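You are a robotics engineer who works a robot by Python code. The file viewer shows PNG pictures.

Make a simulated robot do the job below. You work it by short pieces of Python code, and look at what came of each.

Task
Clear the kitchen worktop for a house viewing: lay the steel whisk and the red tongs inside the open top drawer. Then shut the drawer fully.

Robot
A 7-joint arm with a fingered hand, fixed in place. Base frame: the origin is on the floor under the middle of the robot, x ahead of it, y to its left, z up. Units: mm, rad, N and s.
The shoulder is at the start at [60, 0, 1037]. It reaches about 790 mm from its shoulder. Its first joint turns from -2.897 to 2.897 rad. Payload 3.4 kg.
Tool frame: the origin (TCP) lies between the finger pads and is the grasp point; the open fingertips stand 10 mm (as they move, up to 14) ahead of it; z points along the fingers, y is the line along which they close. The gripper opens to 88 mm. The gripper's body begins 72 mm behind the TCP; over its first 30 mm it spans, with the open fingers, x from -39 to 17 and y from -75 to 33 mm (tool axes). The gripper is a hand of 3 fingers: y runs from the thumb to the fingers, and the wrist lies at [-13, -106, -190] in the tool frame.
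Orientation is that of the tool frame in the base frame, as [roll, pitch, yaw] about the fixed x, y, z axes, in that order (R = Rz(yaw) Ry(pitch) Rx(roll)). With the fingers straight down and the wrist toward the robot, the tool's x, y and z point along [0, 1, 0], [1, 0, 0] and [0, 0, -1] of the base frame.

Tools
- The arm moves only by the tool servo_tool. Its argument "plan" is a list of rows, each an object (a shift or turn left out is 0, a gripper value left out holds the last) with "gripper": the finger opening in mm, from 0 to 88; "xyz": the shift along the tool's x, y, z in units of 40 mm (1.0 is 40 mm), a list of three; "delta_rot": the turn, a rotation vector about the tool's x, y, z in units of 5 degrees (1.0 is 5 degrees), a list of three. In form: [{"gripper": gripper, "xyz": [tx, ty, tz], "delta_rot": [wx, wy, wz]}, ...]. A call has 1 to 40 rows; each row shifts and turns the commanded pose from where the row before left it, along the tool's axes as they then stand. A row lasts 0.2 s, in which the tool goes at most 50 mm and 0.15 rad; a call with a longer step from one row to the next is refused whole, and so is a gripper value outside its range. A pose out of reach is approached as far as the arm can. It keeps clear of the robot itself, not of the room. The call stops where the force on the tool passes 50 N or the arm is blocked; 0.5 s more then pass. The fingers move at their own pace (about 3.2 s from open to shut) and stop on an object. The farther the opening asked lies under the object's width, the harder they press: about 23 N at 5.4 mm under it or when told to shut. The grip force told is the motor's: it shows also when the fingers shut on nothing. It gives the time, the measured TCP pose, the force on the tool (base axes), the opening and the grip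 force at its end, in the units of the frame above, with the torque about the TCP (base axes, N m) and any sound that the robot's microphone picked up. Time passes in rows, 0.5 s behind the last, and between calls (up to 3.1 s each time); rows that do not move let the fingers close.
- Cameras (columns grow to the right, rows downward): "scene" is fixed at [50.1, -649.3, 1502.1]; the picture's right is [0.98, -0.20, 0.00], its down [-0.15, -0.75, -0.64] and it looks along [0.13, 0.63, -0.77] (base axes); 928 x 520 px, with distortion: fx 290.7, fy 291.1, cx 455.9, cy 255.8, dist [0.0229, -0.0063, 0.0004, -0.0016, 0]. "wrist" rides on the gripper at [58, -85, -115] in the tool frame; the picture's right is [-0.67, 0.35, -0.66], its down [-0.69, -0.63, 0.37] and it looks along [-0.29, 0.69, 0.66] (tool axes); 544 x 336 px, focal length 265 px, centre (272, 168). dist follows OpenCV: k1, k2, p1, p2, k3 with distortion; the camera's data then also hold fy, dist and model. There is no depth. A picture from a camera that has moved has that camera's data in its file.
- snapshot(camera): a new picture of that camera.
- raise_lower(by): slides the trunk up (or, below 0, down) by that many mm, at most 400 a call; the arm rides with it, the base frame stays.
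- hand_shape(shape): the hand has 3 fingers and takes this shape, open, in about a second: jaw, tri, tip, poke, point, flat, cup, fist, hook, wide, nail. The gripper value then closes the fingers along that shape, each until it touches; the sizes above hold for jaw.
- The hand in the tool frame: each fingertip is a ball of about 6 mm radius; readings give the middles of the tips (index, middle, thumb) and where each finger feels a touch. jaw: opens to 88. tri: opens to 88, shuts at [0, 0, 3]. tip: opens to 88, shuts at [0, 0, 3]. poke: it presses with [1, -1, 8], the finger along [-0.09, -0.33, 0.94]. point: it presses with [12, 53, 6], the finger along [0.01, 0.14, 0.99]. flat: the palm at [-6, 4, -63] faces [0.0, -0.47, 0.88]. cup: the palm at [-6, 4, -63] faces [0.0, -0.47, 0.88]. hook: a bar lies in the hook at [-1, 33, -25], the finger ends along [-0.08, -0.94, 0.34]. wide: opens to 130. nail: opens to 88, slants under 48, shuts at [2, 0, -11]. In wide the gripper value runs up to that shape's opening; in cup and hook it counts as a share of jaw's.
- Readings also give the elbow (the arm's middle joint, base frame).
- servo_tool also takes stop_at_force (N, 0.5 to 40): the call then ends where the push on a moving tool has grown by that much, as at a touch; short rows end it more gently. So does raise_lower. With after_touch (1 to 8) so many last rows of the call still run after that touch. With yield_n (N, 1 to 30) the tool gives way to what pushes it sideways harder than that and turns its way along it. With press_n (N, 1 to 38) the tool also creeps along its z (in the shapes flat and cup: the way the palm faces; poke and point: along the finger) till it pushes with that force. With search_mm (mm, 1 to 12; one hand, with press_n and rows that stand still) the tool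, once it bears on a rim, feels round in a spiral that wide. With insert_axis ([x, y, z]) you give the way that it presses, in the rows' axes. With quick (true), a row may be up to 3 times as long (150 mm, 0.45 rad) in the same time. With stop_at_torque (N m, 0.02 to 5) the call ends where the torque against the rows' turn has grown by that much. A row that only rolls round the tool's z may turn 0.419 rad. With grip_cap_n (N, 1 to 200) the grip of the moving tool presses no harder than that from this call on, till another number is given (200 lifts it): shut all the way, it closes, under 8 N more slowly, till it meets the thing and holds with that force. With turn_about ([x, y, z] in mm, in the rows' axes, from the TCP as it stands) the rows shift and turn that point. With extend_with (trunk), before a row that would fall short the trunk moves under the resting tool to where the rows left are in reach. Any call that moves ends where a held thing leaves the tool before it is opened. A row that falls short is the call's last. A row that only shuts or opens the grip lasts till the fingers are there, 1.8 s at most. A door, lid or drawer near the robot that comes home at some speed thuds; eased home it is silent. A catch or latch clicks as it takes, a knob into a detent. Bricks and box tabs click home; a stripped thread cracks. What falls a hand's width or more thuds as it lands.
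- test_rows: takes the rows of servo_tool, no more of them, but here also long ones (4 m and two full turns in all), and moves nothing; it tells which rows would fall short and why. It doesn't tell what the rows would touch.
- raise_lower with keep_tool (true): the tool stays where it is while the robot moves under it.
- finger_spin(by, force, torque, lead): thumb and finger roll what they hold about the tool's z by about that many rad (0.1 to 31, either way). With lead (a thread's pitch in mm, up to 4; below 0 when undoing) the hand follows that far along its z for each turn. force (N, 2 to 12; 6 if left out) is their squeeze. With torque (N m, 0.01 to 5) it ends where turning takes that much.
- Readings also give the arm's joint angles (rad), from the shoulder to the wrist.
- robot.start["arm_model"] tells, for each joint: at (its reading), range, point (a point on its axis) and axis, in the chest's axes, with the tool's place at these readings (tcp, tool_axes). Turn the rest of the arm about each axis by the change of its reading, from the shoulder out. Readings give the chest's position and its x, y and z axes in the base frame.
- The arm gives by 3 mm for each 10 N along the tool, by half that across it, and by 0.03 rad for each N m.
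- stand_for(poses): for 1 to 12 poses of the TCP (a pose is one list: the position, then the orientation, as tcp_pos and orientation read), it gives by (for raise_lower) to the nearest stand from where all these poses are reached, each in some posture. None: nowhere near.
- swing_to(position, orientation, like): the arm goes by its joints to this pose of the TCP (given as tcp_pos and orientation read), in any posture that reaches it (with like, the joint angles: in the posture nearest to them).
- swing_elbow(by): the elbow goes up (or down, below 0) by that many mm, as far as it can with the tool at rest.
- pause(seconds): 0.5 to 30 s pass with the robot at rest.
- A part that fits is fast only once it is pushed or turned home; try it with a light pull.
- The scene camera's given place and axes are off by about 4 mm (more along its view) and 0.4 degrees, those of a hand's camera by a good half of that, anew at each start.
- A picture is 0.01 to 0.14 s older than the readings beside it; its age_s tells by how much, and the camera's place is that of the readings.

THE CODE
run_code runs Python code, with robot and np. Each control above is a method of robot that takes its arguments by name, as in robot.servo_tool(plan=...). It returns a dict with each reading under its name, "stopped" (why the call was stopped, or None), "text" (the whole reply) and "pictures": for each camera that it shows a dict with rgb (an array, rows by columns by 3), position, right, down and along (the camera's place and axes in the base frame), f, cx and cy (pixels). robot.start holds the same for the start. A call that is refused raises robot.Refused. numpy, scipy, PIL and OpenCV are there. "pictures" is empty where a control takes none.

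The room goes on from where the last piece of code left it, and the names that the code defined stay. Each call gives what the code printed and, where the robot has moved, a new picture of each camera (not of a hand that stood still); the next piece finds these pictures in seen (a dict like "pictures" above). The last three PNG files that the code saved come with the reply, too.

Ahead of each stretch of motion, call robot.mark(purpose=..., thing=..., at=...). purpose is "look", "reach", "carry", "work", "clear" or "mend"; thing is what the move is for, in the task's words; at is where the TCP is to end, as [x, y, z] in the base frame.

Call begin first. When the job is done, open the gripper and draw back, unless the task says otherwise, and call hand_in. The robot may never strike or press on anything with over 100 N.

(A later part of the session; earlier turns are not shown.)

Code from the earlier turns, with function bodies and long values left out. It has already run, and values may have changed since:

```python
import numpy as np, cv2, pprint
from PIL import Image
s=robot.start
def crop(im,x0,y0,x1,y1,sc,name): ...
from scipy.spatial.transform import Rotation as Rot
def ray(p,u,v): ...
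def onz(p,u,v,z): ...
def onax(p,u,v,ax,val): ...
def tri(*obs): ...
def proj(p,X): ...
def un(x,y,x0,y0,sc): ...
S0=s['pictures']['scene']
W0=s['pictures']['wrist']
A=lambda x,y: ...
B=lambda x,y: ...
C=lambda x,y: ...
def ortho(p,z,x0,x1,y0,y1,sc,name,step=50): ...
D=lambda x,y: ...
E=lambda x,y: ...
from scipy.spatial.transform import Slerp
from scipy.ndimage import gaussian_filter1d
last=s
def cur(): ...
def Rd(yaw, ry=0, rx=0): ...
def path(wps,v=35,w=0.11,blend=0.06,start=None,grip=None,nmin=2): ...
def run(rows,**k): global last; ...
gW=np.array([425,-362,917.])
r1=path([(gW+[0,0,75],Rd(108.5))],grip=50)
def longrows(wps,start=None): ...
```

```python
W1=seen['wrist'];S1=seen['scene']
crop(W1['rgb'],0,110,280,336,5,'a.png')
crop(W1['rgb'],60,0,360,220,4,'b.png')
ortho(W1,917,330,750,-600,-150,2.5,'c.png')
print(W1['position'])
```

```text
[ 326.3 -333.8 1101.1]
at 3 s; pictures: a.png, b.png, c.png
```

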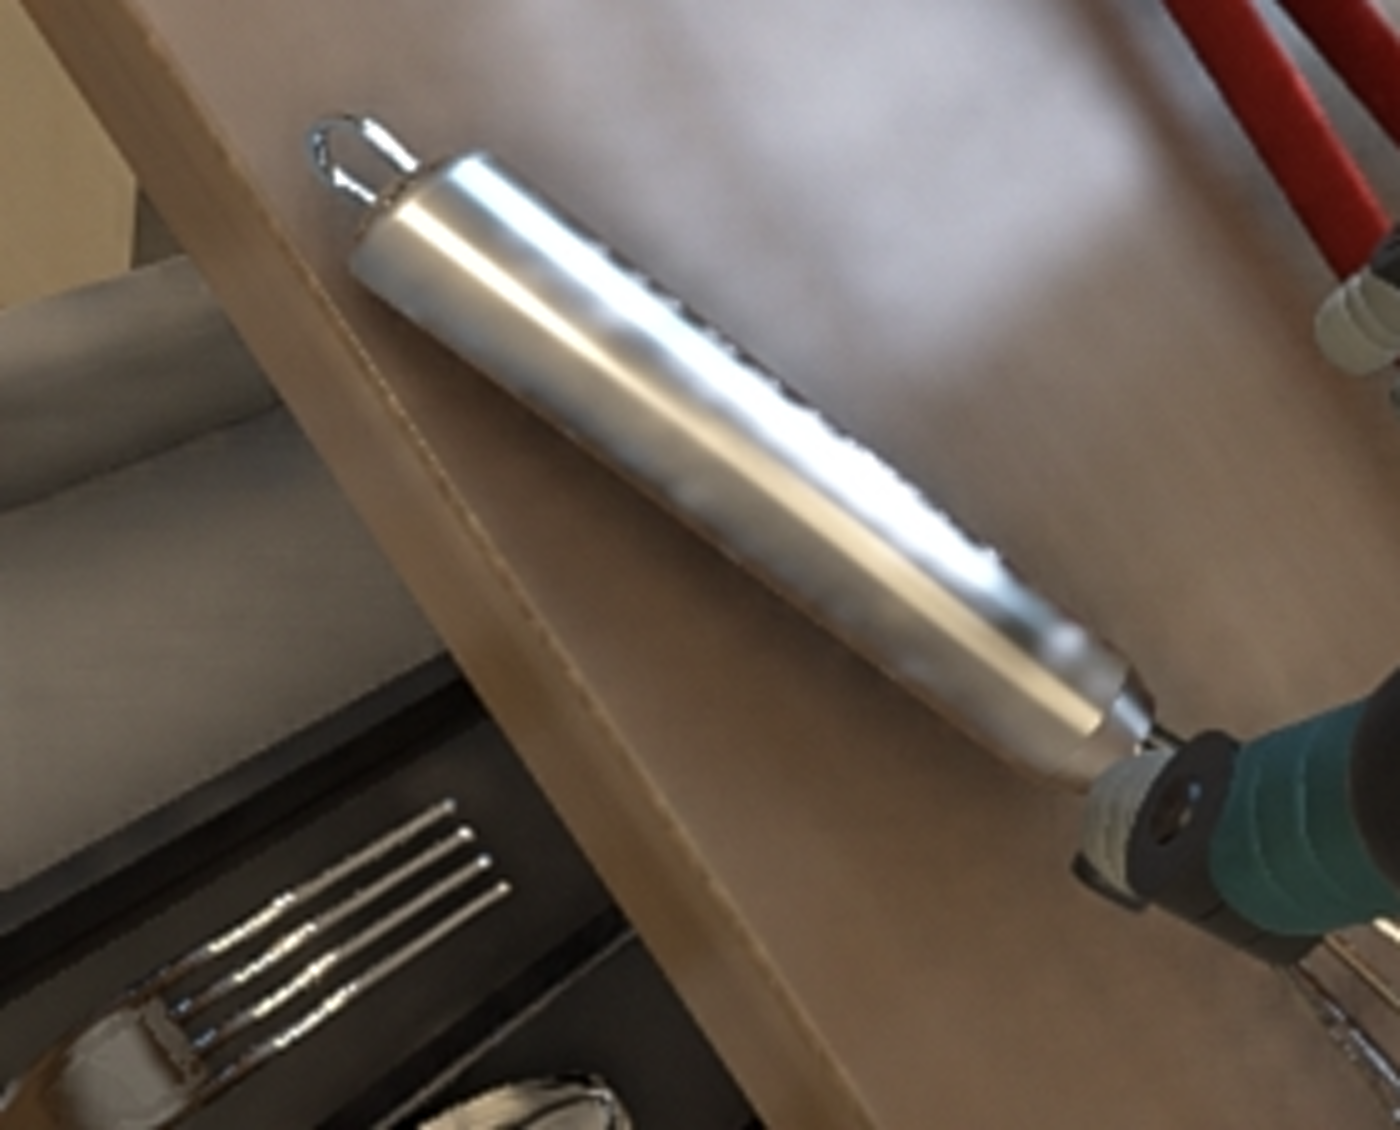

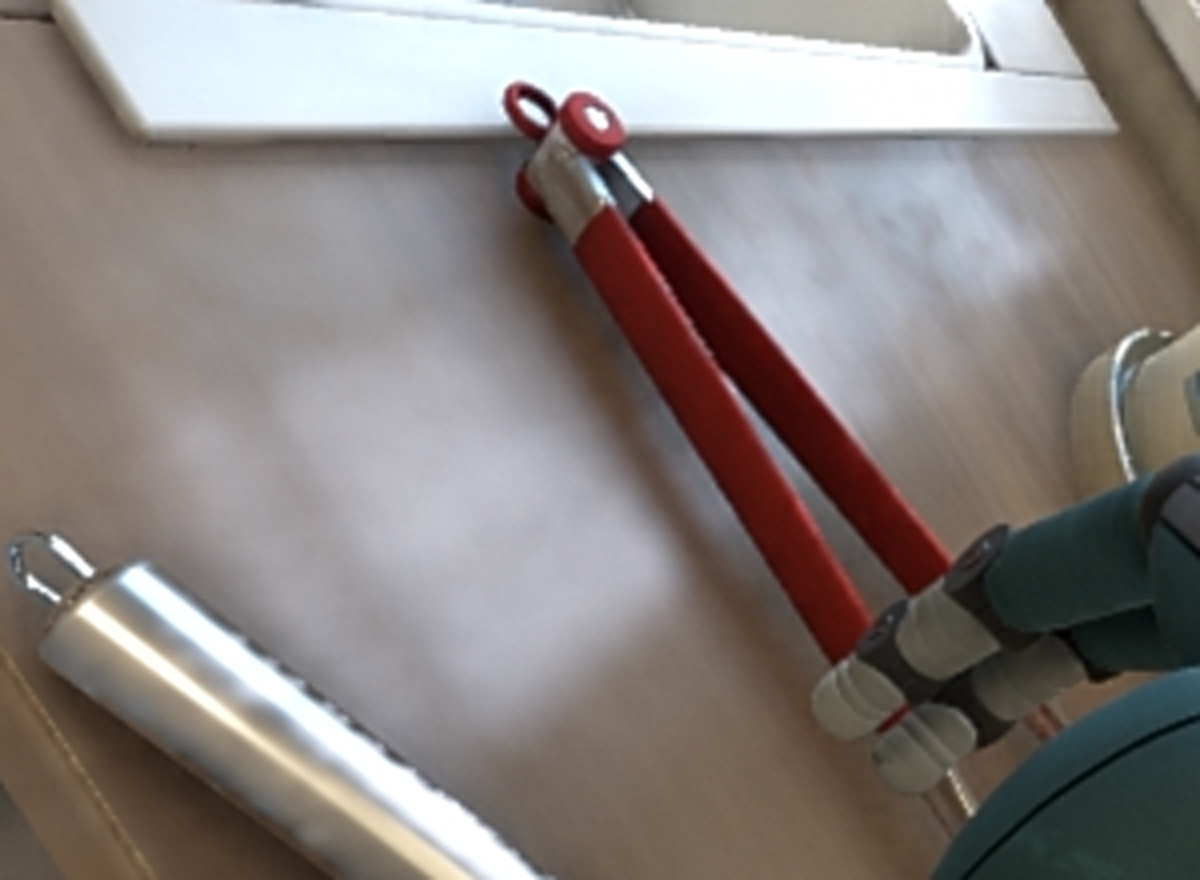

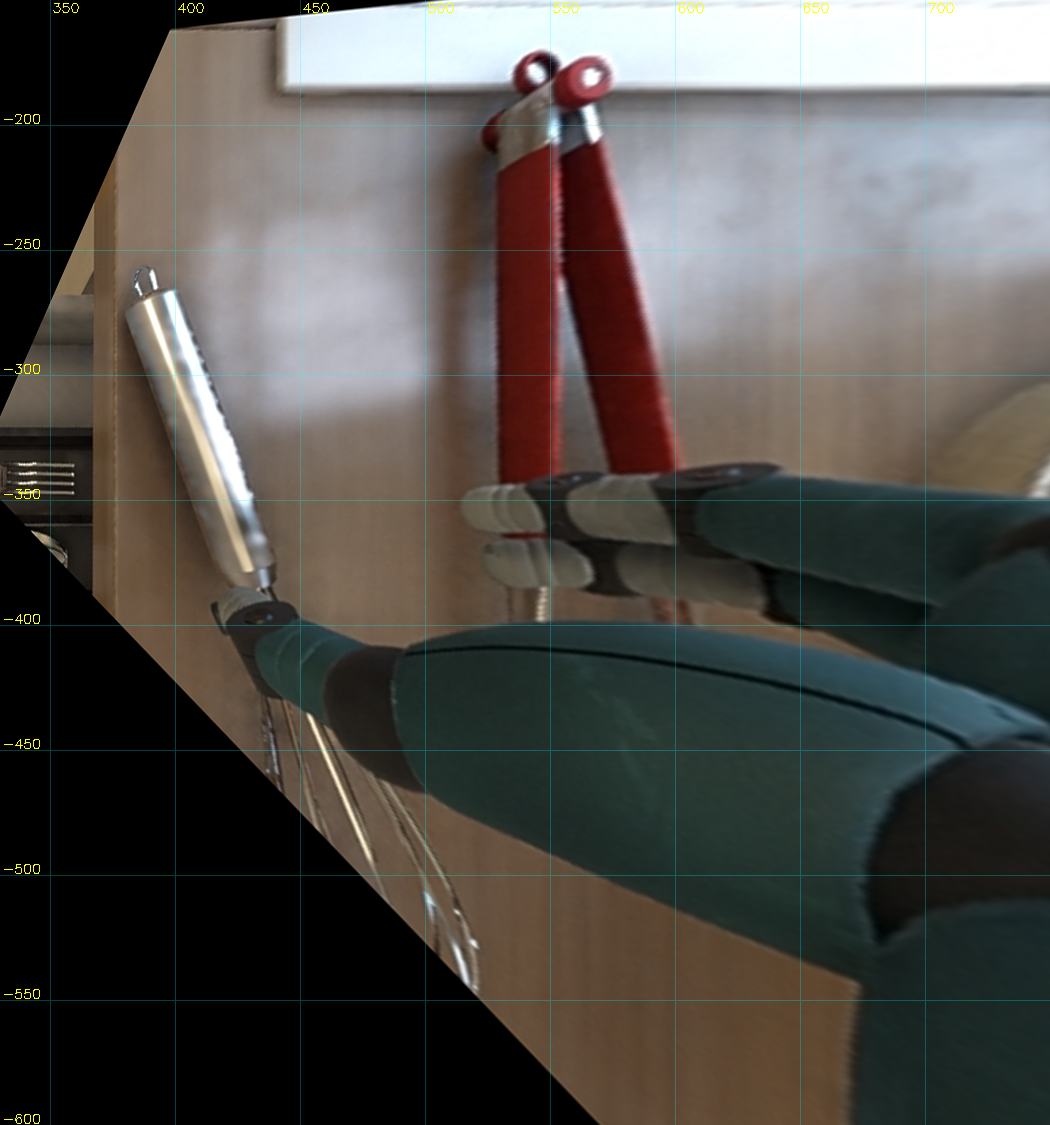

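```python
from scipy.optimize import least_squares
F=lambda x,y:un(x,y,0,110,5);G=lambda x,y:un(x,y,60,0,4)
cams={'S':S0,'W0':W0,'W1':W1}
obs={
'sink':{'S':B(197,157),'W0':C(487,645),'W1':G(143,137)},
'sinkfar':{'S':A(1258,9),'W0':C(744,243),'W1':G(1118,131)},
'holefar':{'W0':C(688,267),'W1':G(990,65)},
'hole':{'S':B(228,80),'W0':C(470,565)},
'seam':{'S':B(5,131),'W0':C(367,726)},
'ring':{'S':B(421,111),'W0':C(573,528),'W1':G(532,111)},
'pin':{'S':B(458,110),'W0':C(598,537),'W1':G(597,120)},
'drain':{'S':A(668,27),'W0':C(366,316)},
'tine1':{'S':D(1017,442),'W1':F(452,803)},
'tine4':{'S':D(1038,497),'W1':F(506,886)},
'junc':{'S':B(418,580),'W1':F(1128,762)},
'loop':{'S':B(147,316),'W1':F(325,122)},
}
def adj(p,x):
    M=np.stack([p['right'],p['down'],p['along']],1)
    M2=M@Rot.from_rotvec(x[3:6]).as_matrix()
    q=dict(p);q['position']=p['position']+M@x[:3];q['right'],q['down'],q['along']=M2.T
    return q
def BA():
    global xs,xw,PT
    names=list(obs)
    X0=np.concatenate([tri(*[(cams[c],*uv) for c,uv in obs[n].items()])[0] for n in names])
    def res(x):
        cc={c:adj(p,x[:6] if c[0]=='S' else x[6:12]) for c,p in cams.items()}
        r=[x[:3]/[3,3,5],x[3:6]/.005,x[6:9]/[1.7,1.7,2.5],x[9:12]/.003]
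        for i,n in enumerate(names):
            for c,uv in obs[n].items(): r.append((proj(cc[c],x[12+3*i:15+3*i])[0]-uv)/0.6)
        return np.concatenate(r)
    o=least_squares(res,np.r_[np.zeros(12),X0],x_scale=np.r_[[1]*3,[.001]*3,[1]*3,[.001]*3,np.ones(len(X0))],loss='soft_l1')
    xs,xw=o.x[:6],o.x[6:12];print(xs,xw,o.cost)
    PT={n:o.x[12+3*i:15+3*i] for i,n in enumerate(names)}
    for n in names:print(n,PT[n].round(1))
BA()
Sa=adj(S0,xs);W1a=adj(W1,xw)
def linex(*ob):
    # a line along base x seen from several cameras -> y,z
    A_=[];b=[]
    for p,u,v in ob:
        o,d=ray(p,u,v);n=np.array([d[2],-d[1]]);n/=np.linalg.norm(n);A_.append(n);b.append(n@o[1:])
    return np.linalg.lstsq(np.array(A_),np.array(b),rcond=None)[0].round(1)
print('wall top outer',linex((Sa,*D(900,121)),(W1a,*F(100,278))))
print('floor corner',linex((Sa,*D(1000,236)),(W1a,*F(150,456))))
print('tray outer',linex((Sa,*D(1000,345)),(W1a,*F(300,737))))
print('div',linex((Sa,*D(1150,517)),(W1a,*F(520,1018))))
for z in (912,916,920): print(z,onz(W1a,*F(415,205),z),onz(W1a,*F(1085,720),z))
print('edge',onz(W1a,*F(400,410),901),onz(Sa,*A(700,535),901))
```

```text
[-7.323 -1.45  -1.662  0.004 -0.    -0.003] [ 0.839  0.842  3.349 -0.004 -0.003  0.001] 8.657020951384627
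sink [ 445.8 -186.8  912.8]
sinkfar [ 965.8 -187.5  913. ]
holefar [ 853.9 -150.6  911.9]
hole [ 476.3 -150.8  913.7]
seam [ 379.6 -157.4  910.7]
ring [ 534.8 -189.2  924. ]
pin [ 535.5 -203.7  938.6]
drain [666.2  18.5 754.4]
tine1 [ 385.5 -339.5  776.1]
tine4 [ 385.6 -358.9  773.9]
junc [ 423.6 -383.2  930.4]
loop [ 384.7 -263.4  926.7]
wall top outer [-236.9  824.9]
floor corner [-248.3  750.3]
tray outer [-315.6  801.6]
div [-378.9  791. ]
912 [ 392.834 -270.808  912.   ] [ 431.671 -378.978  912.   ]
916 [ 391.468 -272.182  916.   ] [ 429.475 -378.04   916.   ]
920 [ 390.103 -273.557  920.   ] [ 427.279 -377.103  920.   ]
edge [ 381.795 -291.922  901.   ] [ 377.897 -468.785  901.   ]
at 3 s; pictures: none, as the robot has not moved
```

```python
def tips(r): return np.array(r['tcp_pos'])+Rot.from_euler('xyz',r['orientation']).apply(np.array(r['fingertips']))
def over(p,ptsets,box,sc,name,rad=0):
    x0,y0,x1,y1=box
    c=cv2.resize(np.ascontiguousarray(p['rgb'][y0:y1,x0:x1]),None,fx=sc,fy=sc,interpolation=cv2.INTER_CUBIC)
    for q,pts,col in ptsets:
        for X,uv in zip(np.atleast_2d(pts),proj(q,pts)):
            ctr=(int((uv[0]-x0+.5)*sc),int((uv[1]-y0+.5)*sc));cv2.circle(c,ctr,2,col,-1)
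            if rad: cv2.circle(c,ctr,int(rad*q['f']/((X-q['position'])@q['along'])*sc),col,1)
    Image.fromarray(c).save(name)
over(S0,[(S0,tips(s),(255,0,0)),(Sa,tips(s),(0,255,0))],(525,120,610,165),12,'a.png',6)
over(W1,[(W1,tips(last),(255,0,0)),(W1a,tips(last),(0,255,0))],(190,140,330,310),6,'b.png',6)
```

```text
at 3 s; pictures: a.png, b.png
```

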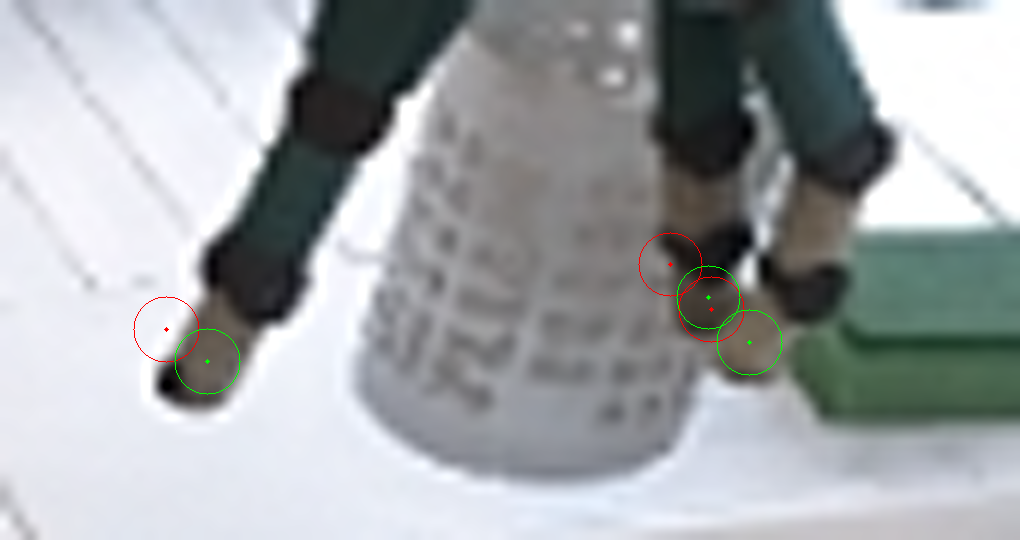

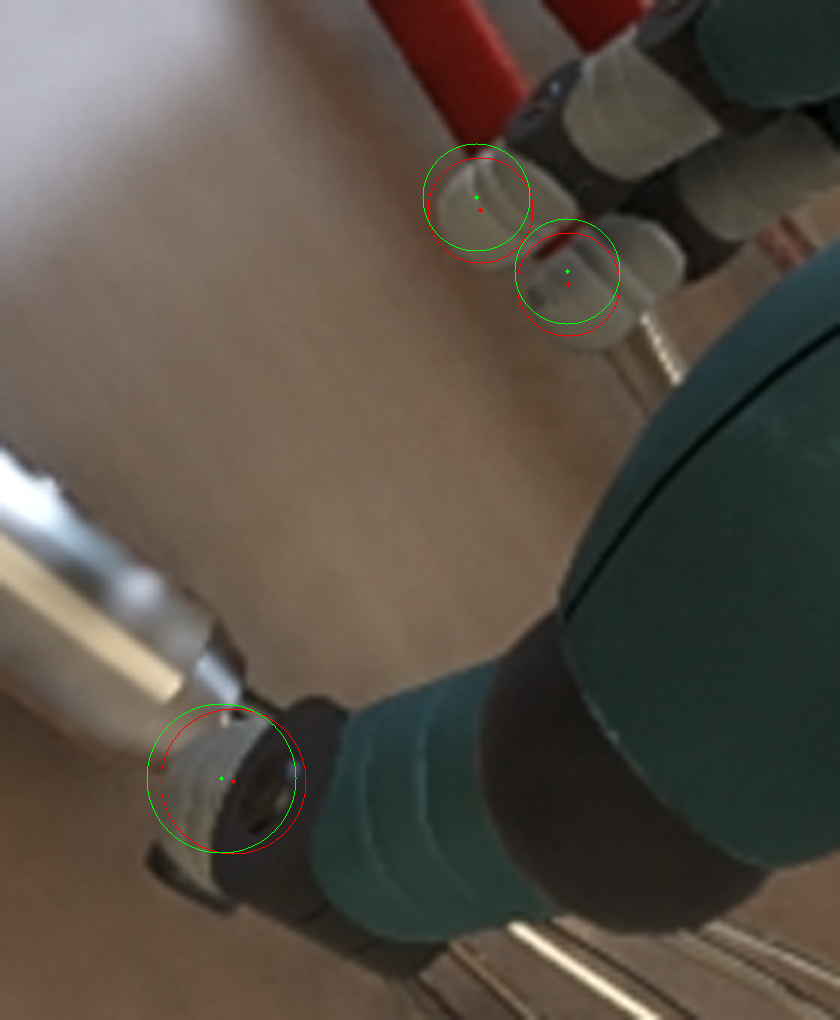

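```python
gW=np.array([417,-356,927.])
robot.mark(purpose='reach',thing='steel whisk',at=gW.tolist())
run(path([(gW,Rd(108.3))],v=15,grip=42))
```

```text
time: 4.7
tcp_pos: [417.4, -358.0, 928.2]
orientation: [-3.139, -0.001, 1.894]
wrist_force: [0.1, 0.1, 0.6]
ft_torque: [0.01, 0.0, 0.03]
width: 41.2
gripper_force: 0.0
shape: jaw
fingertips: [[5.5, 26.7, 2.3], [-9.5, 27.2, 2.8], [-0.1, -27.5, 2.4]]
joint angles: [0.525, 0.773, -0.716, 1.368, 1.189, 1.295, -1.836]
elbow: [219.4, -123.2, 1206.7]
joints allow a turn about the tool's z of: [3.316, -0.873]
trunk travel left (down, up): [-510.0, 80.0]
chest position: [-1.2, 0.5, 1037.3]
chest axes: [[1.0, 0.0, 0.0003], [0.0, 1.0, 0.0002], [-0.0003, -0.0002, 1.0]]
at 5 s; pictures: scene, wrist
```

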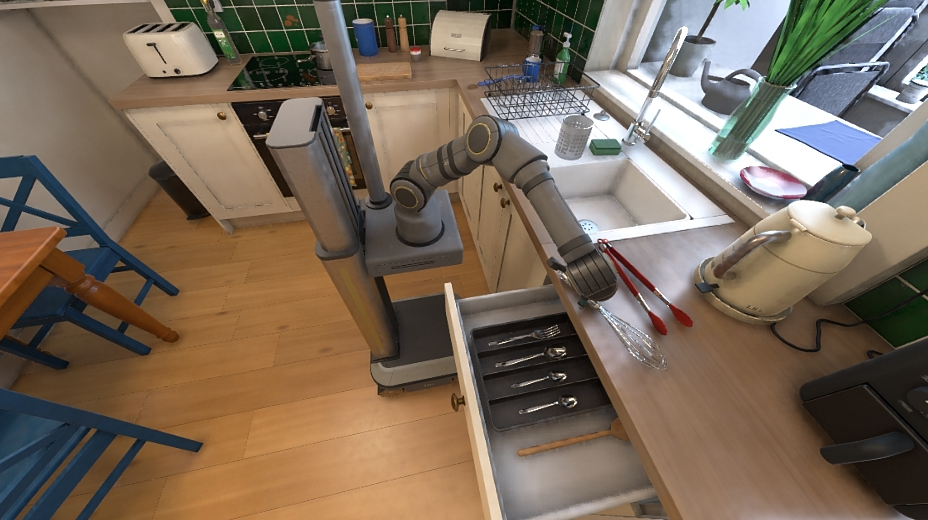

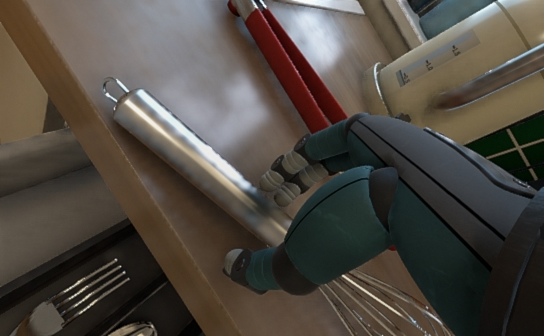

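```python
W2=seen['wrist'];r2=last
crop(W2['rgb'],0,60,320,336,4,'a.png')
crop(W2['rgb'],200,0,400,150,6,'b.png')
```

```text
at 5 s; pictures: a.png, b.png
```

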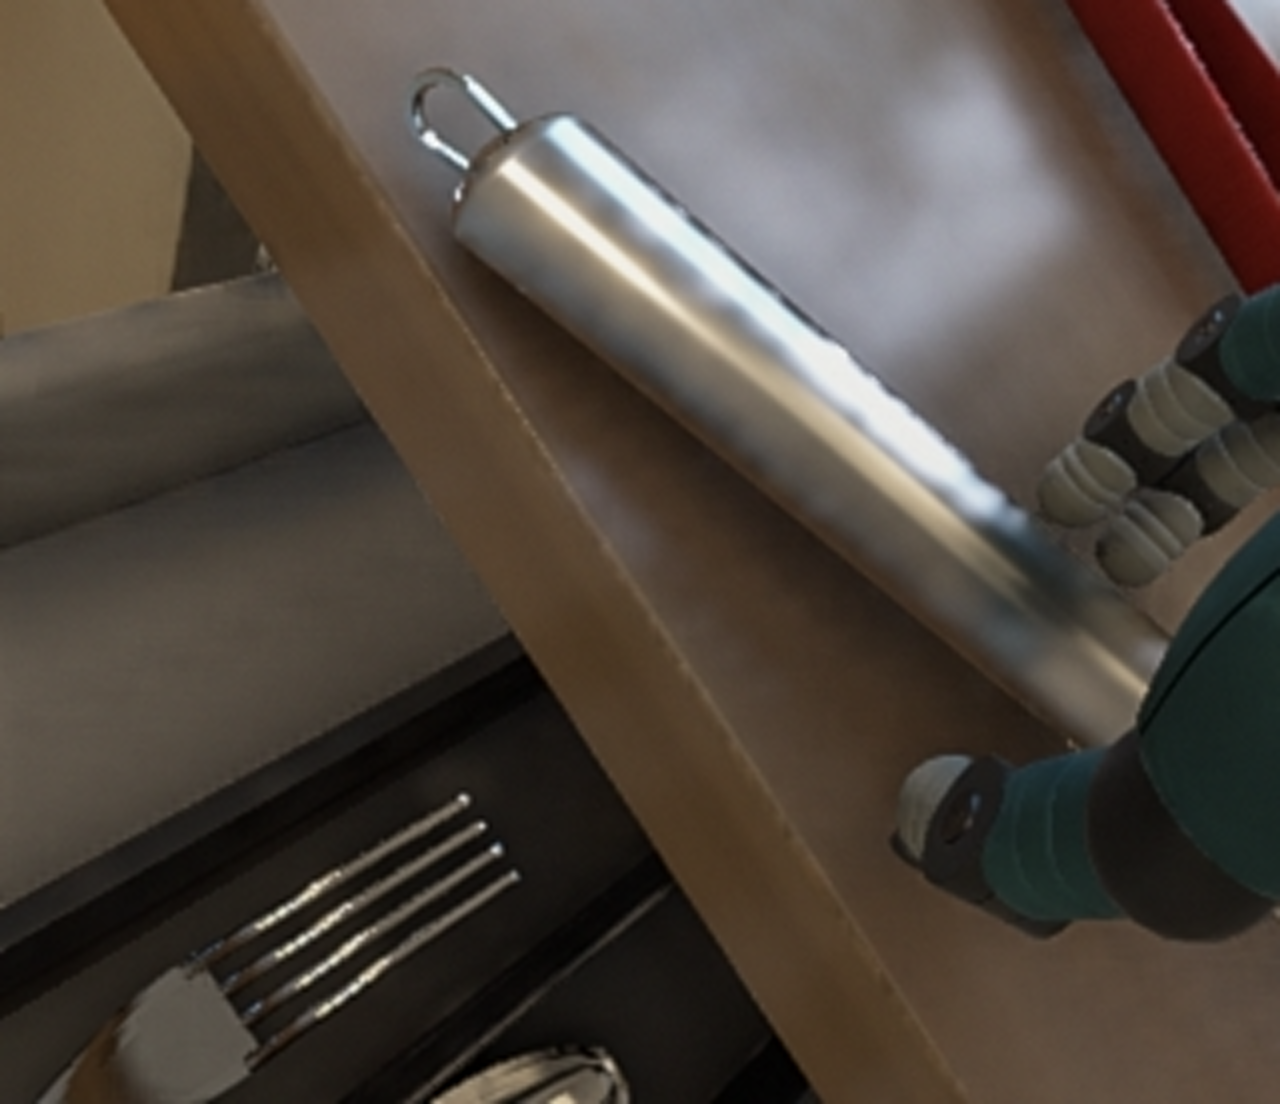

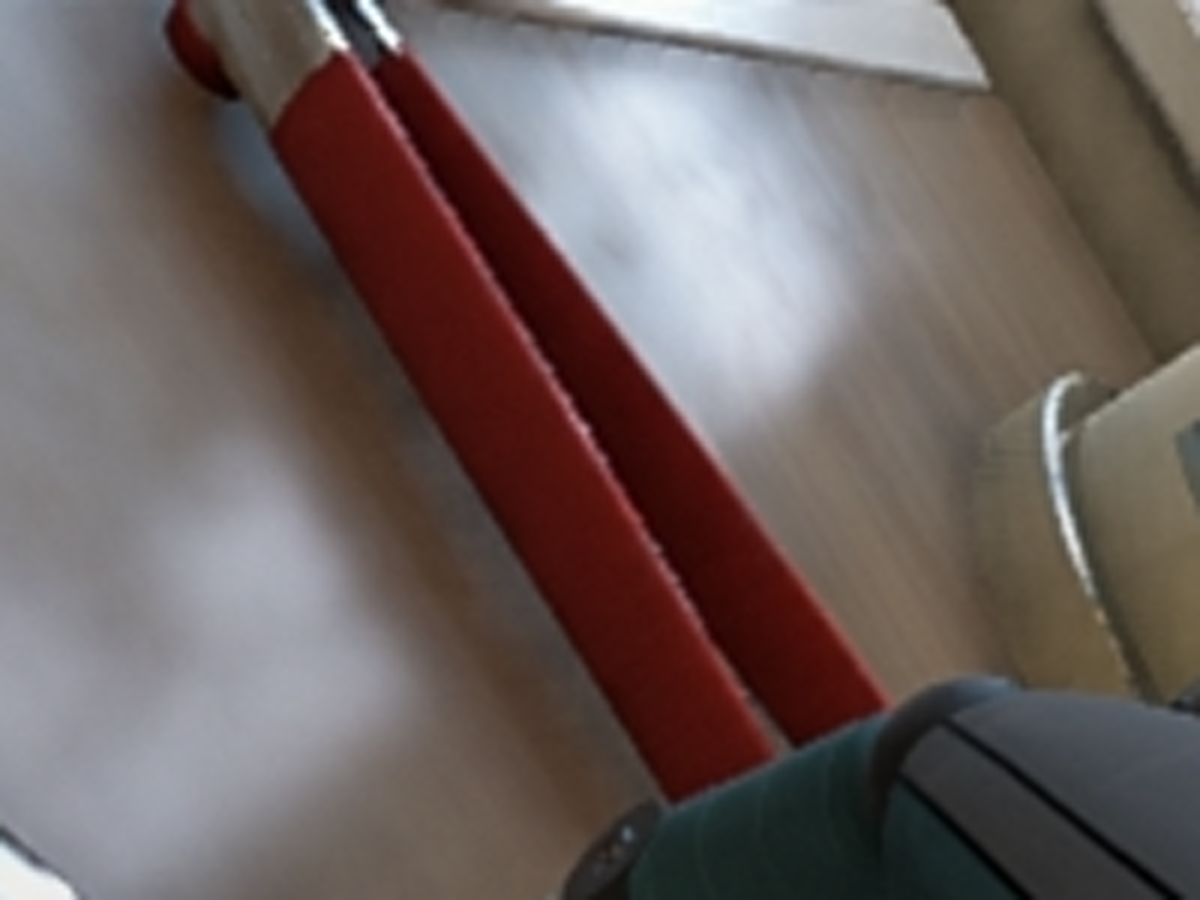

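```python
H=lambda x,y:un(x,y,0,60,4);I=lambda x,y:un(x,y,200,0,6)
cams['W2']=W2
obs['tine1']['W2']=H(465,798);obs['tine4']['W2']=H(517,875);obs['loop']['W2']=H(427,73);obs['sinkfar']['W2']=I(992,90)
obs['hend']={'W1':F(415,205),'W2':H(512,175)}
obs['redL']={'W1':G(610,205),'W2':I(342,52),'S':B(468,165)}
obs['redR']={'W1':G(655,198),'W2':I(405,50),'S':B(503,152)}
obs['redLb']={'W1':G(573,247),'W2':I(271,132)}
BA()
Sa=adj(S0,xs);W1a=adj(W1,xw);W2a=adj(W2,xw)
def midplane(p,e1,e2):
    ns=[]
    for a,b in (e1,e2):
        n=np.cross(ray(p,*a)[1],ray(p,*b)[1]);ns.append(n/np.linalg.norm(n))
    n=ns[0]+ns[1];return n/np.linalg.norm(n),p['position'],np.arccos(ns[0]@ns[1])
pl=[midplane(W1a,(F(352,270),F(1000,752)),(F(490,155),F(1120,660))),midplane(W2a,(H(456,238),H(1070,740)),(H(578,120),H(1165,635)))]
for y in (-275,-320,-357):
    n=np.array([q[0] for q in pl]+[[0,1,0]]);X=np.linalg.solve(n,[q[0]@q[1] for q in pl]+[y]);print(X, cur()[1].inv().apply(X-cur()[0]))
print([q[2] for q in pl],W2a['position'])
```

```text
[-6.293 -1.421 -1.155  0.003 -0.    -0.003] [ 0.892  0.601  4.727 -0.006 -0.003  0.   ] 13.453881815850114
sink [ 446.5 -187.5  912.3]
sinkfar [ 963.7 -189.1  913.4]
holefar [ 854.  -151.5  910.9]
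hole [ 476.6 -151.4  913.3]
seam [ 380.2 -158.   910.3]
ring [ 535.3 -189.9  923.4]
pin [ 536.  -204.4  938. ]
drain [665.8  17.3 754.5]
tine1 [ 386.4 -339.8  774.5]
tine4 [ 386.3 -359.5  774.2]
junc [ 424.5 -383.4  929.7]
loop [ 387.1 -261.6  921.4]
hend [ 392.5 -272.9  915.5]
redL [ 531.4 -222.6  931.8]
redR [ 546.  -222.5  933.2]
redLb [ 527.4 -223.8  917.9]
[ 392.852 -275.     916.344] [86.487  3.115 11.934]
[ 406.523 -320.     921.354] [39.48   1.773  6.881]
[ 417.764 -357.     925.473] [0.83  0.67  2.726]
[np.float64(0.10202862397170462), np.float64(0.13997095508808785)] [ 320.198 -332.108 1039.94 ]
at 5 s; pictures: none, as the robot has not moved
```

```python
robot.mark(purpose='reach',thing='steel whisk',at=[417.5,-357.5,925])
run([{'xyz':[0,0.01,3.2/40],'gripper':32},{'gripper':0},{},{}])
```

```text
time: 7.2
tcp_pos: [418.0, -356.7, 924.8]
orientation: [-3.139, -0.001, 1.894]
wrist_force: [0.1, -0.4, 0.0]
mean force: [-0.23, 0.12, 0.06]
ft_torque: [0.03, -0.01, 0.01]
width: 5.2
gripper_force: 23.5
shape: jaw
fingertips: [[4.9, 6.4, 2.3], [-9.2, 2.1, 0.5], [-0.3, 1.2, -3.1]]
touch: [[5.3, 13.5, -20.1], [-11.2, 15.6, -17.1], [0.8, -4.0, -20.6]]
joint angles: [0.525, 0.777, -0.712, 1.372, 1.192, 1.288, -1.841]
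elbow: [221.3, -122.7, 1203.4]
joints allow a turn about the tool's z of: [3.316, -0.873]
trunk travel left (down, up): [-510.0, 80.0]
chest position: [-1.2, 0.5, 1037.3]
chest axes: [[1.0, 0.0, 0.0002], [0.0, 1.0, 0.0002], [-0.0002, -0.0002, 1.0]]
at 7 s; pictures: scene, wrist
```

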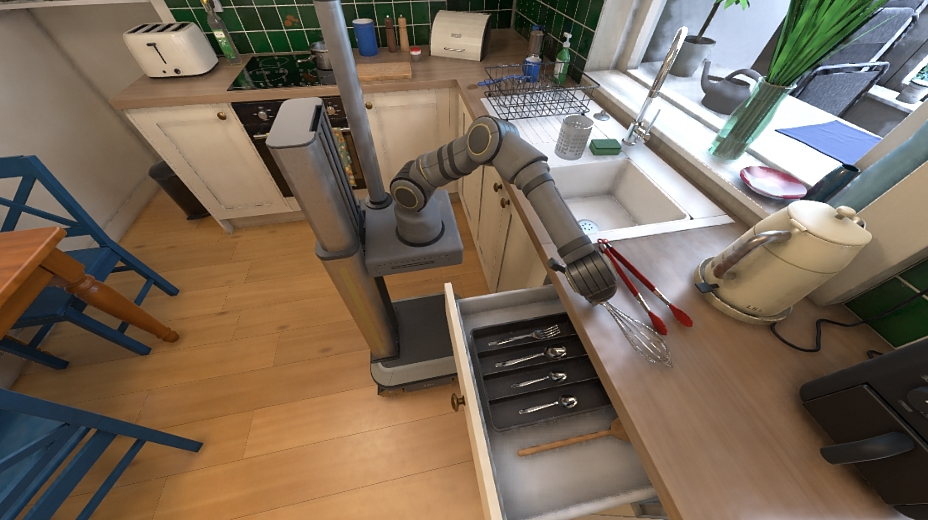

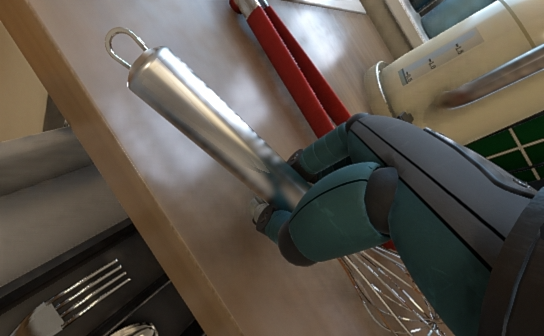

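```python
W3=seen['wrist'];W3a=adj(W3,xw);S3=seen['scene']
crop(W3['rgb'],80,0,460,336,3.5,'a.png')
crop(S3['rgb'],540,225,720,385,7,'b.png')
def totool(X): return cur()[1].inv().apply(np.array(X)-cur()[0])
o,d=ray(W3a,148,65)
for t in np.arange(100,160,5): print(t,totool(o+d*t),np.linalg.norm(totool(o+d*t)-[0,5,-19]).round(1))
print('wall top outer',linex((Sa,*D(900,121)),(W1a,*F(100,278)),(W2a,*H(100,312))))
print('floor corner',linex((Sa,*D(1000,236)),(W1a,*F(150,456)),(W2a,*H(200,478))))
print('tray outer',linex((Sa,*D(1000,345)),(W1a,*F(300,737)),(W2a,*H(300,745))))
print('top edge',onz(W2a,*H(500,380),908),onz(W1a,*F(400,410),908),onz(Sa,*A(700,535),908))
print('low edge',onax(W2a,*H(360,400),0,379),onax(Sa,*A(590,372),0,379))
print('cab',tri((W2a,*H(193,145)),(W1a,*F(138,180))),onax(W2a,*H(193,145),0,400),onax(W2a,*H(170,290),0,400),onax(Sa,*D(940,35),0,400))
```

```text
100 [ 80.196 -17.684 -41.661] 86.4
105 [ 81.447 -14.376 -38.126] 85.9
110 [ 82.697 -11.069 -34.591] 85.7
115 [ 83.948  -7.762 -31.056] 85.8
120 [ 85.198  -4.454 -27.52 ] 86.1
125 [ 86.449  -1.147 -23.985] 86.8
130 [ 87.699   2.16  -20.45 ] 87.8
135 [ 88.95    5.468 -16.915] 89.0
140 [ 90.2     8.775 -13.379] 90.5
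145 [91.451 12.082 -9.844] 92.2
150 [92.701 15.39  -6.309] 94.1
155 [93.952 18.697 -2.774] 96.3
wall top outer [-237.8  824.7]
floor corner [-248.5  749.3]
tray outer [-315.4  799.6]
top edge [ 380.499 -295.057  908.   ] [ 380.739 -293.819  908.   ] [ 374.496 -471.301  908.   ]
low edge [ 379.    -280.251  870.252] [ 379.    -355.258  872.118]
cab (array([ 375.6, -246.4,  884.1]), [1.8, 1.8]) [ 400.    -203.887  810.279] [ 400.    -204.229  748.957] [ 400.    -207.424  828.497]
at 7 s; pictures: a.png, b.png
```

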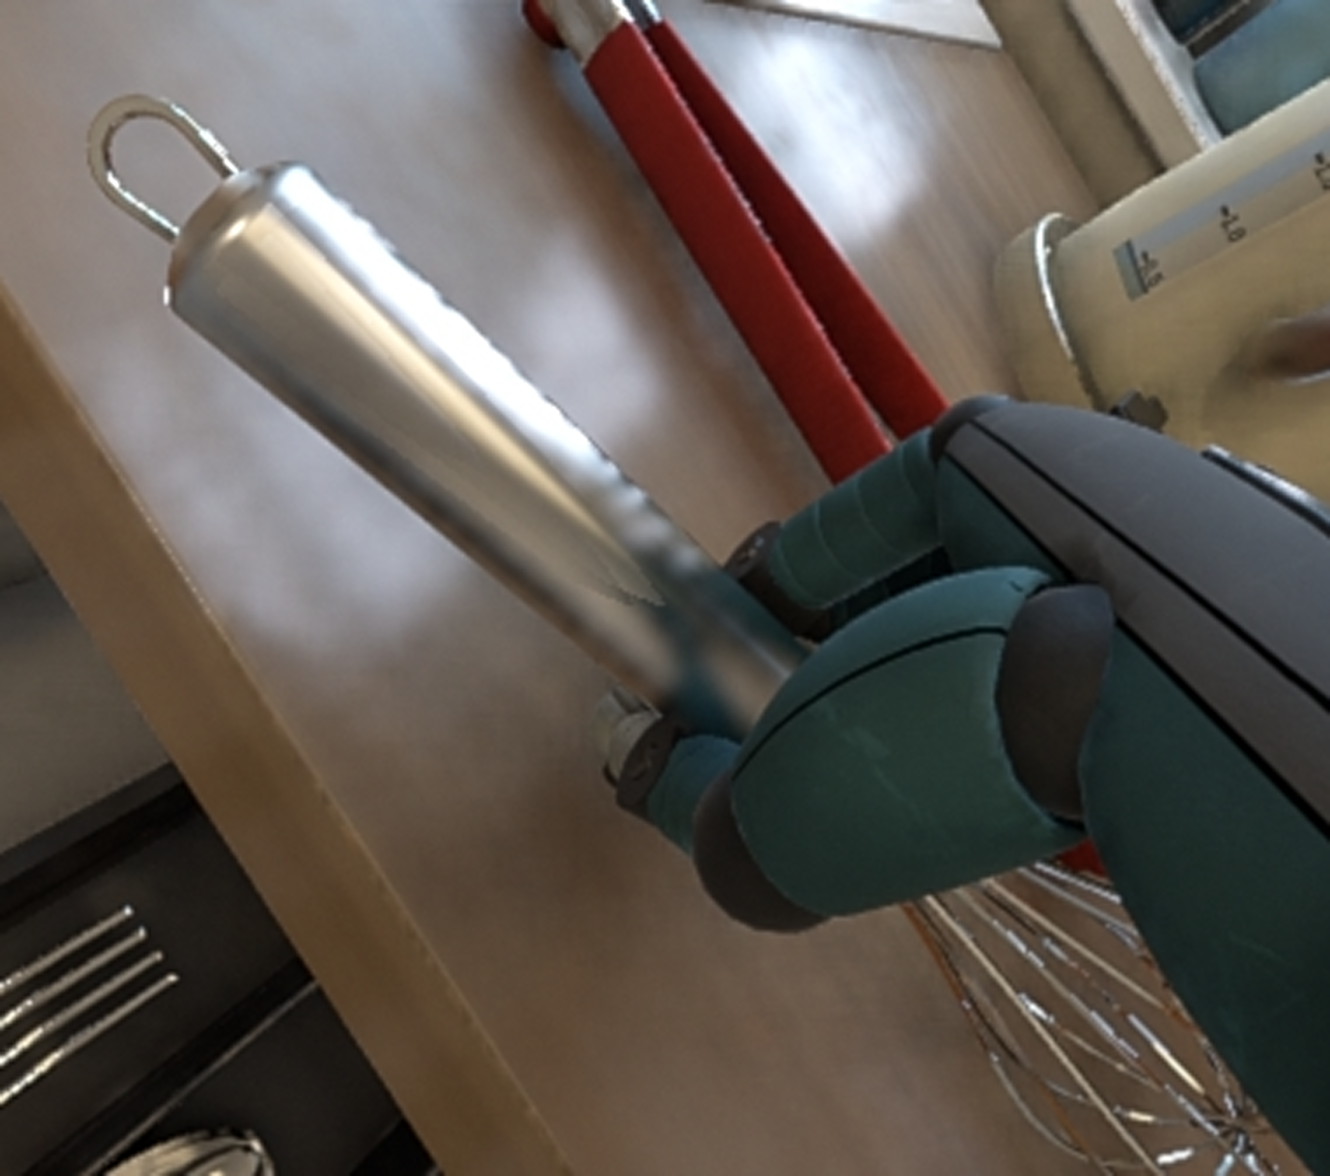

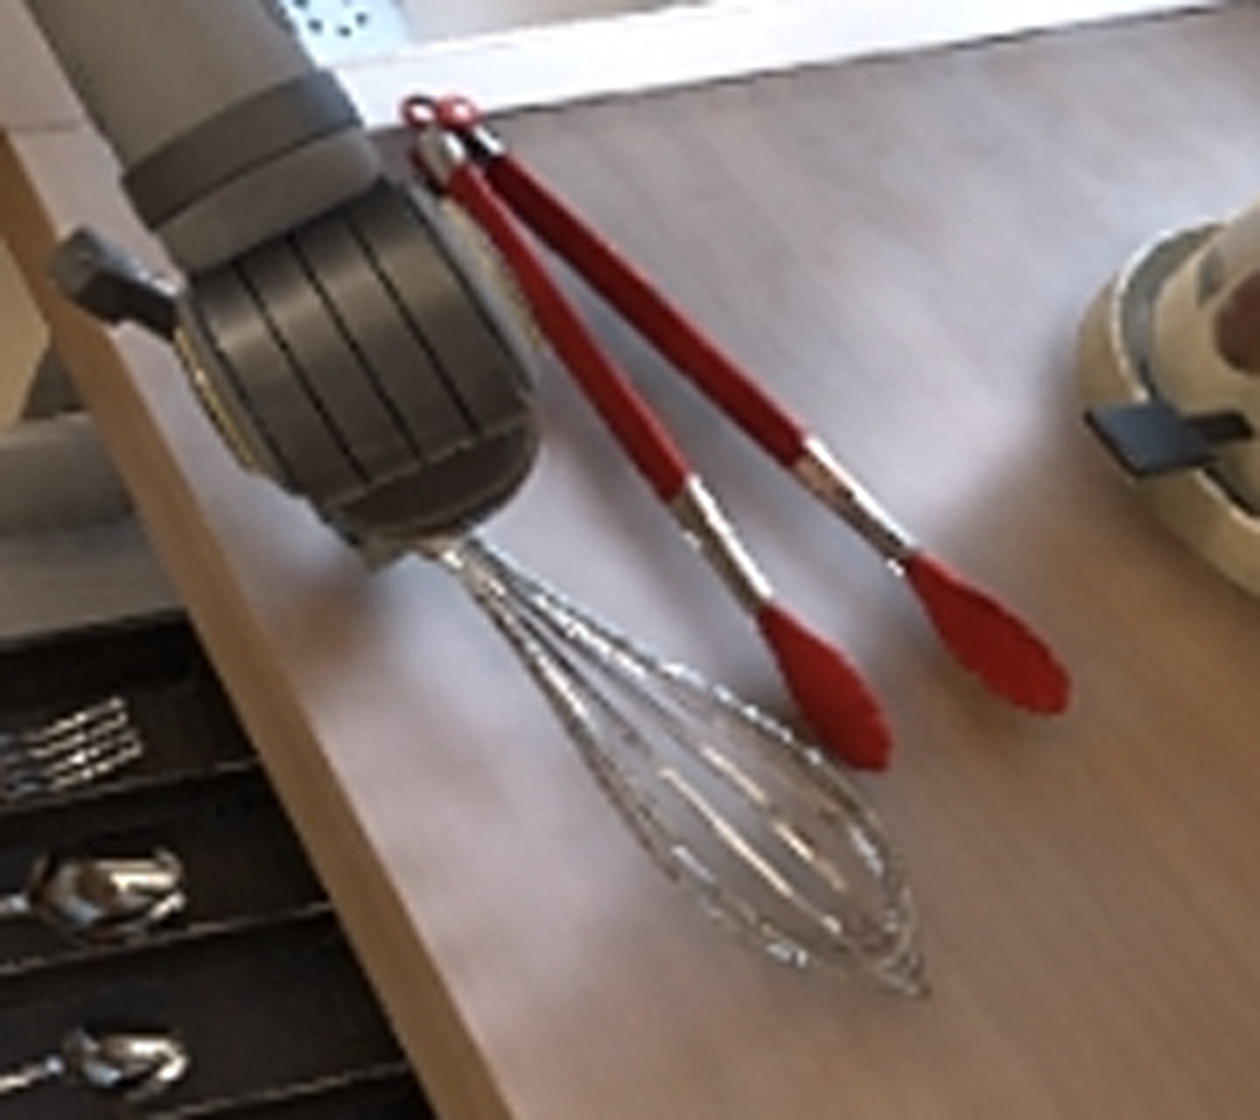

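```python
J=lambda x,y:un(x,y,80,0,3.5)
S3a=adj(S3,xs)
tp,e=tri((S3a,*B(920,985)),(W3a,*J(1240,1145)));print(tp,e,totool(tp))
a,b=ray(S3a,*B(700,908))[1],ray(S3a,*B(850,785))[1]
print('head dia',np.arccos(a@b)*np.linalg.norm(np.array([475,-495,940])-S3a['position']))
def planeview(p,r,xt,name,sc=5):
    R=Rot.from_euler('xyz',r['orientation']);ys=np.arange(-110,80,1/sc);zs=np.arange(-120,25,1/sc)
    YY,ZZ=np.meshgrid(ys,zs);P=np.array(r['tcp_pos'])+R.apply(np.stack([np.full(YY.size,xt),YY.ravel(),ZZ.ravel()],1))
    uv=np.concatenate([proj(p,c) for c in np.array_split(P,20)])
    o=cv2.remap(np.ascontiguousarray(p['rgb']),uv[:,0].reshape(YY.shape).astype('f4'),uv[:,1].reshape(YY.shape).astype('f4'),cv2.INTER_CUBIC)
    g=o.copy()
    for y in range(-100,80,20): cv2.line(g,((y+110)*sc,0),((y+110)*sc,2000),(255,255,0),1);cv2.putText(g,str(y),((y+110)*sc,12),0,.5,(255,0,0),2)
    for z in range(-120,25,20): cv2.line(g,(0,(z+120)*sc),(2000,(z+120)*sc),(255,255,0),1);cv2.putText(g,str(z),(0,(z+120)*sc),0,.5,(255,0,0),2)
    Image.fromarray(cv2.addWeighted(o,.6,g,.4,0)).save(name)
planeview(Sa,s,3,'a.png');planeview(W2,r2,5,'b.png');planeview(W3,last,5,'c.png')
```

```text
[ 502.5 -524.8  929.2] [4.8, 4.8] [-186.229   26.723   -4.656]
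head dia 53.43196894097996
at 7 s; pictures: a.png, b.png, c.png
```

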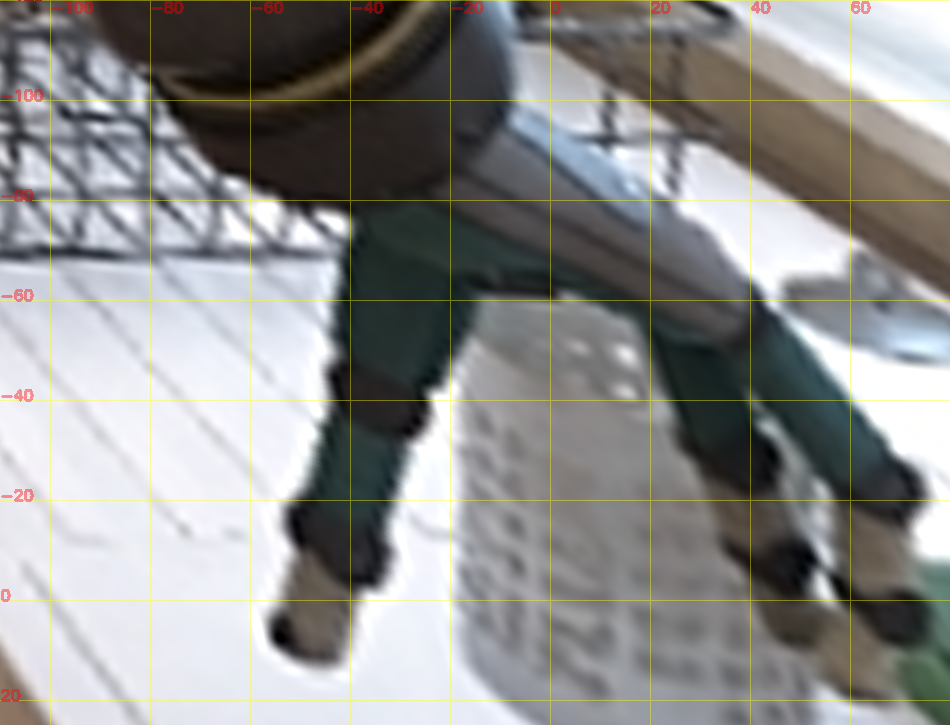

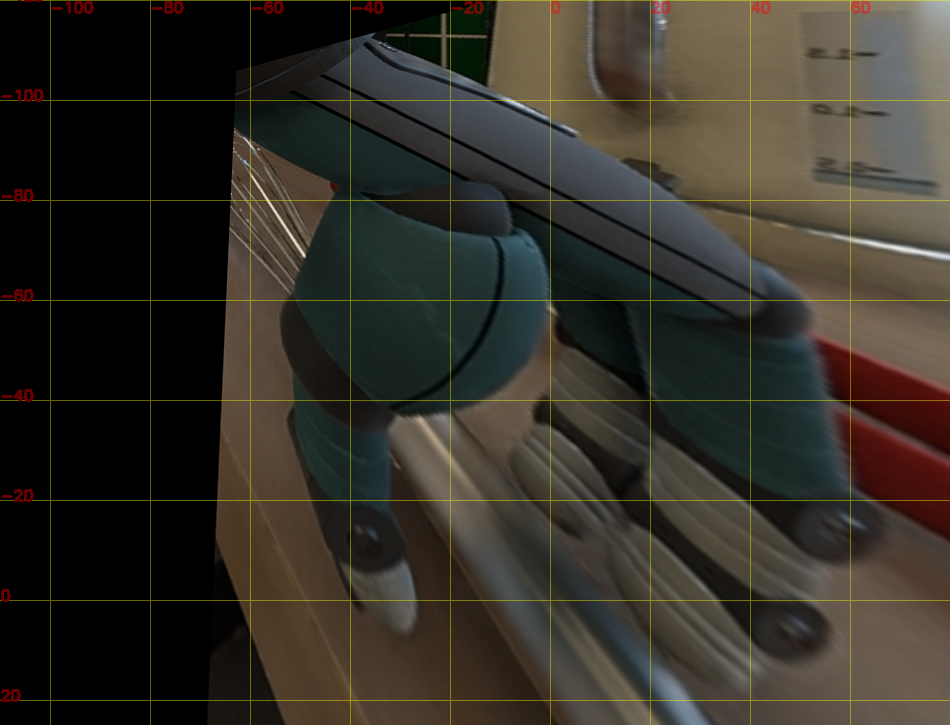

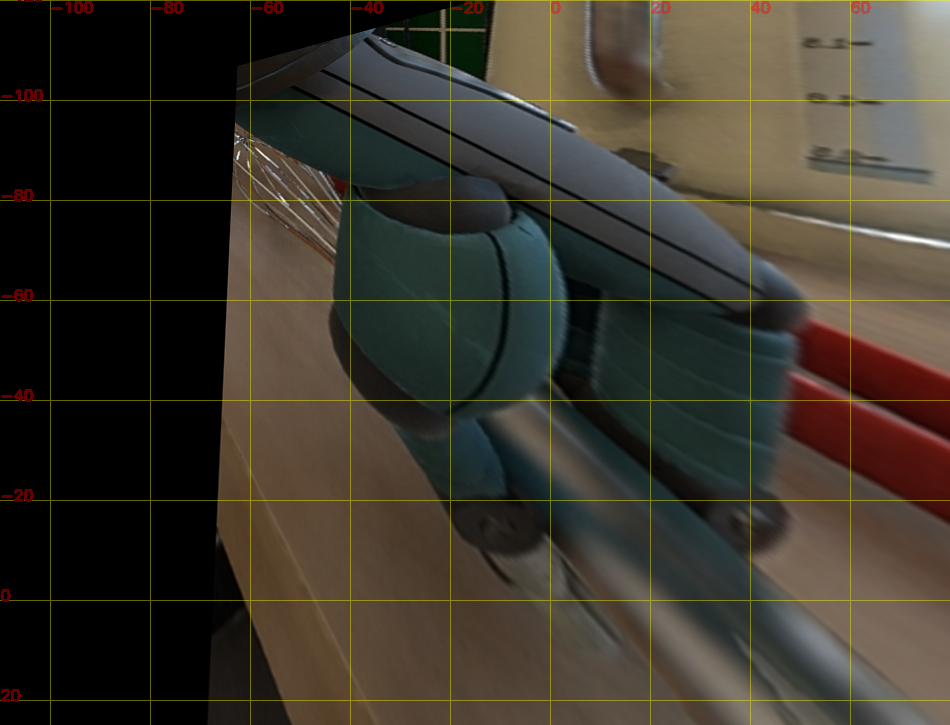

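```python
p0,R0=cur()
wp=[(p0+[-5,0,60],R0),([300,-315,1000],Rd(135,6)),([183,-290,990],Rd(172,17,4)),([183,-290,960],Rd(175,20,5))]
rows=path(wp,v=30,w=0.1,blend=.06);print(len(rows))
print(robot.test_rows(plan=rows)['text'])
for p,R in path.poses: print(p.round(),(p+R.apply([-188,24,-8])).round(),(p+R.apply([102,0,-22])).round())
print(robot.test_rows(plan=longrows(wp+[([183,-290,880],Rd(175,20,8)),([250,-290,840],Rd(175,14,8)),([255,-290,785],Rd(175,6,8))]))['text'])
```

```text
17
every row is in reach
fingertips at the last pose, as now bent (base frame): [[178.0, -282.0, 959.0], [191.0, -287.0, 955.0], [184.0, -287.0, 962.0]]
[ 417. -357.  934.] [ 500. -527.  942.] [ 385. -260.  956.]
[ 415. -356.  952.] [ 498. -527.  960.] [ 382. -260.  974.]
[ 407. -354.  974.] [ 494. -522.  981.] [ 372. -258.  997.]
[ 390. -348.  986.] [ 489. -511.  991.] [ 350. -255. 1009.]
[ 369. -340.  991.] [ 481. -494.  993.] [ 321. -251. 1015.]
[ 346. -332.  994.] [ 472. -474.  993.] [ 290. -248. 1020.]
[ 323. -324.  997.] [ 462. -453.  992.] [ 260. -245. 1024.]
[ 302. -317.  998.] [ 452. -433.  990.] [ 233. -245. 1028.]
[ 284. -312.  998.] [ 443. -414.  984.] [ 209. -247. 1031.]
[ 266. -308.  997.] [ 434. -395.  976.] [ 187. -251. 1034.]
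[ 250. -304.  996.] [ 423. -375.  969.] [ 166. -256. 1036.]
[ 233. -301.  994.] [ 411. -355.  961.] [ 147. -261. 1037.]
[ 216. -297.  993.] [ 398. -334.  954.] [ 128. -266. 1039.]
[ 200. -294.  990.] [ 384. -314.  946.] [ 111. -272. 1039.]
[ 189. -291.  980.] [ 372. -297.  930.] [  99. -277. 1032.]
[ 184. -290.  967.] [ 366. -287.  913.] [  96. -281. 1022.]
[ 183. -290.  960.] [ 364. -283.  903.] [  95. -283. 1016.]
every row is in reach
fingertips at the last pose, as now bent (base frame): [[252.0, -282.0, 784.0], [265.0, -288.0, 783.0], [257.0, -288.0, 787.0]]
at 7 s; pictures: scene, wrist
```

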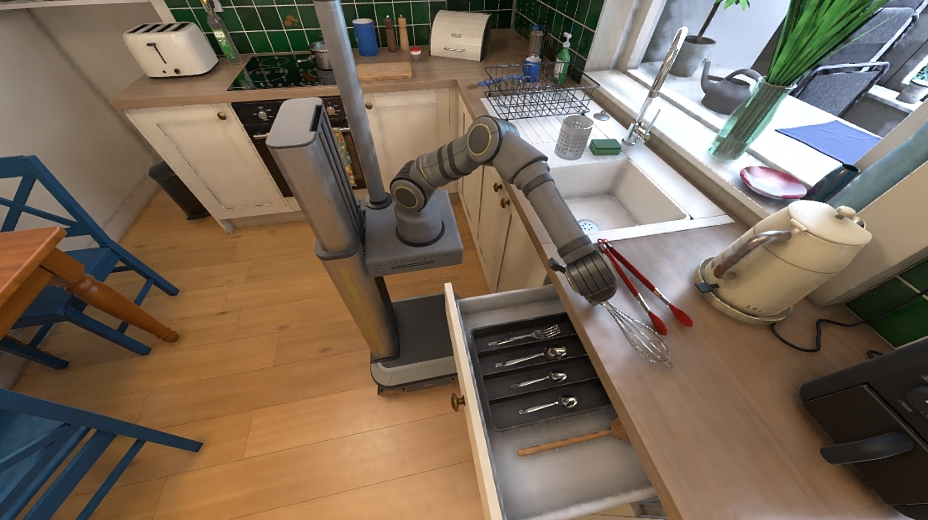

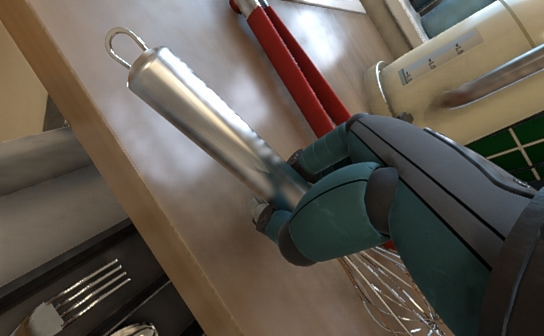

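```python
robot.mark(purpose='carry',thing='steel whisk',at=[255,-290,785])
wp=[(p0+[-8,0,70],R0),([295,-315,1015],Rd(135,5)),([182,-290,1005],Rd(172,16,4)),([180,-290,975],Rd(175,20,5))]
run(path(wp,v=28,w=0.09,blend=.06))
```

```text
time: 11.8
tcp_pos: [180.1, -288.8, 974.1]
orientation: [3.088, -0.349, 3.043]
wrist_force: [0.2, -0.2, -0.4]
ft_torque: [-0.01, 0.02, 0.0]
width: 0.0
gripper_force: 10.7
shape: jaw
fingertips: [[5.0, 6.5, 2.5], [-8.8, 0.0, 1.4], [-0.1, 3.5, -0.8]]
joint angles: [0.702, 0.578, -0.607, 1.525, 0.279, 1.913, -2.717]
elbow: [176.1, -123.2, 1242.0]
joints allow a turn about the tool's z of: [5.76, -0.698]
trunk travel left (down, up): [-510.0, 80.0]
chest position: [-1.4, 0.5, 1037.0]
chest axes: [[1.0, 0.0, 0.0005], [0.0, 1.0, 0.0002], [-0.0005, -0.0002, 1.0]]
at 12 s; pictures: scene, wrist
```

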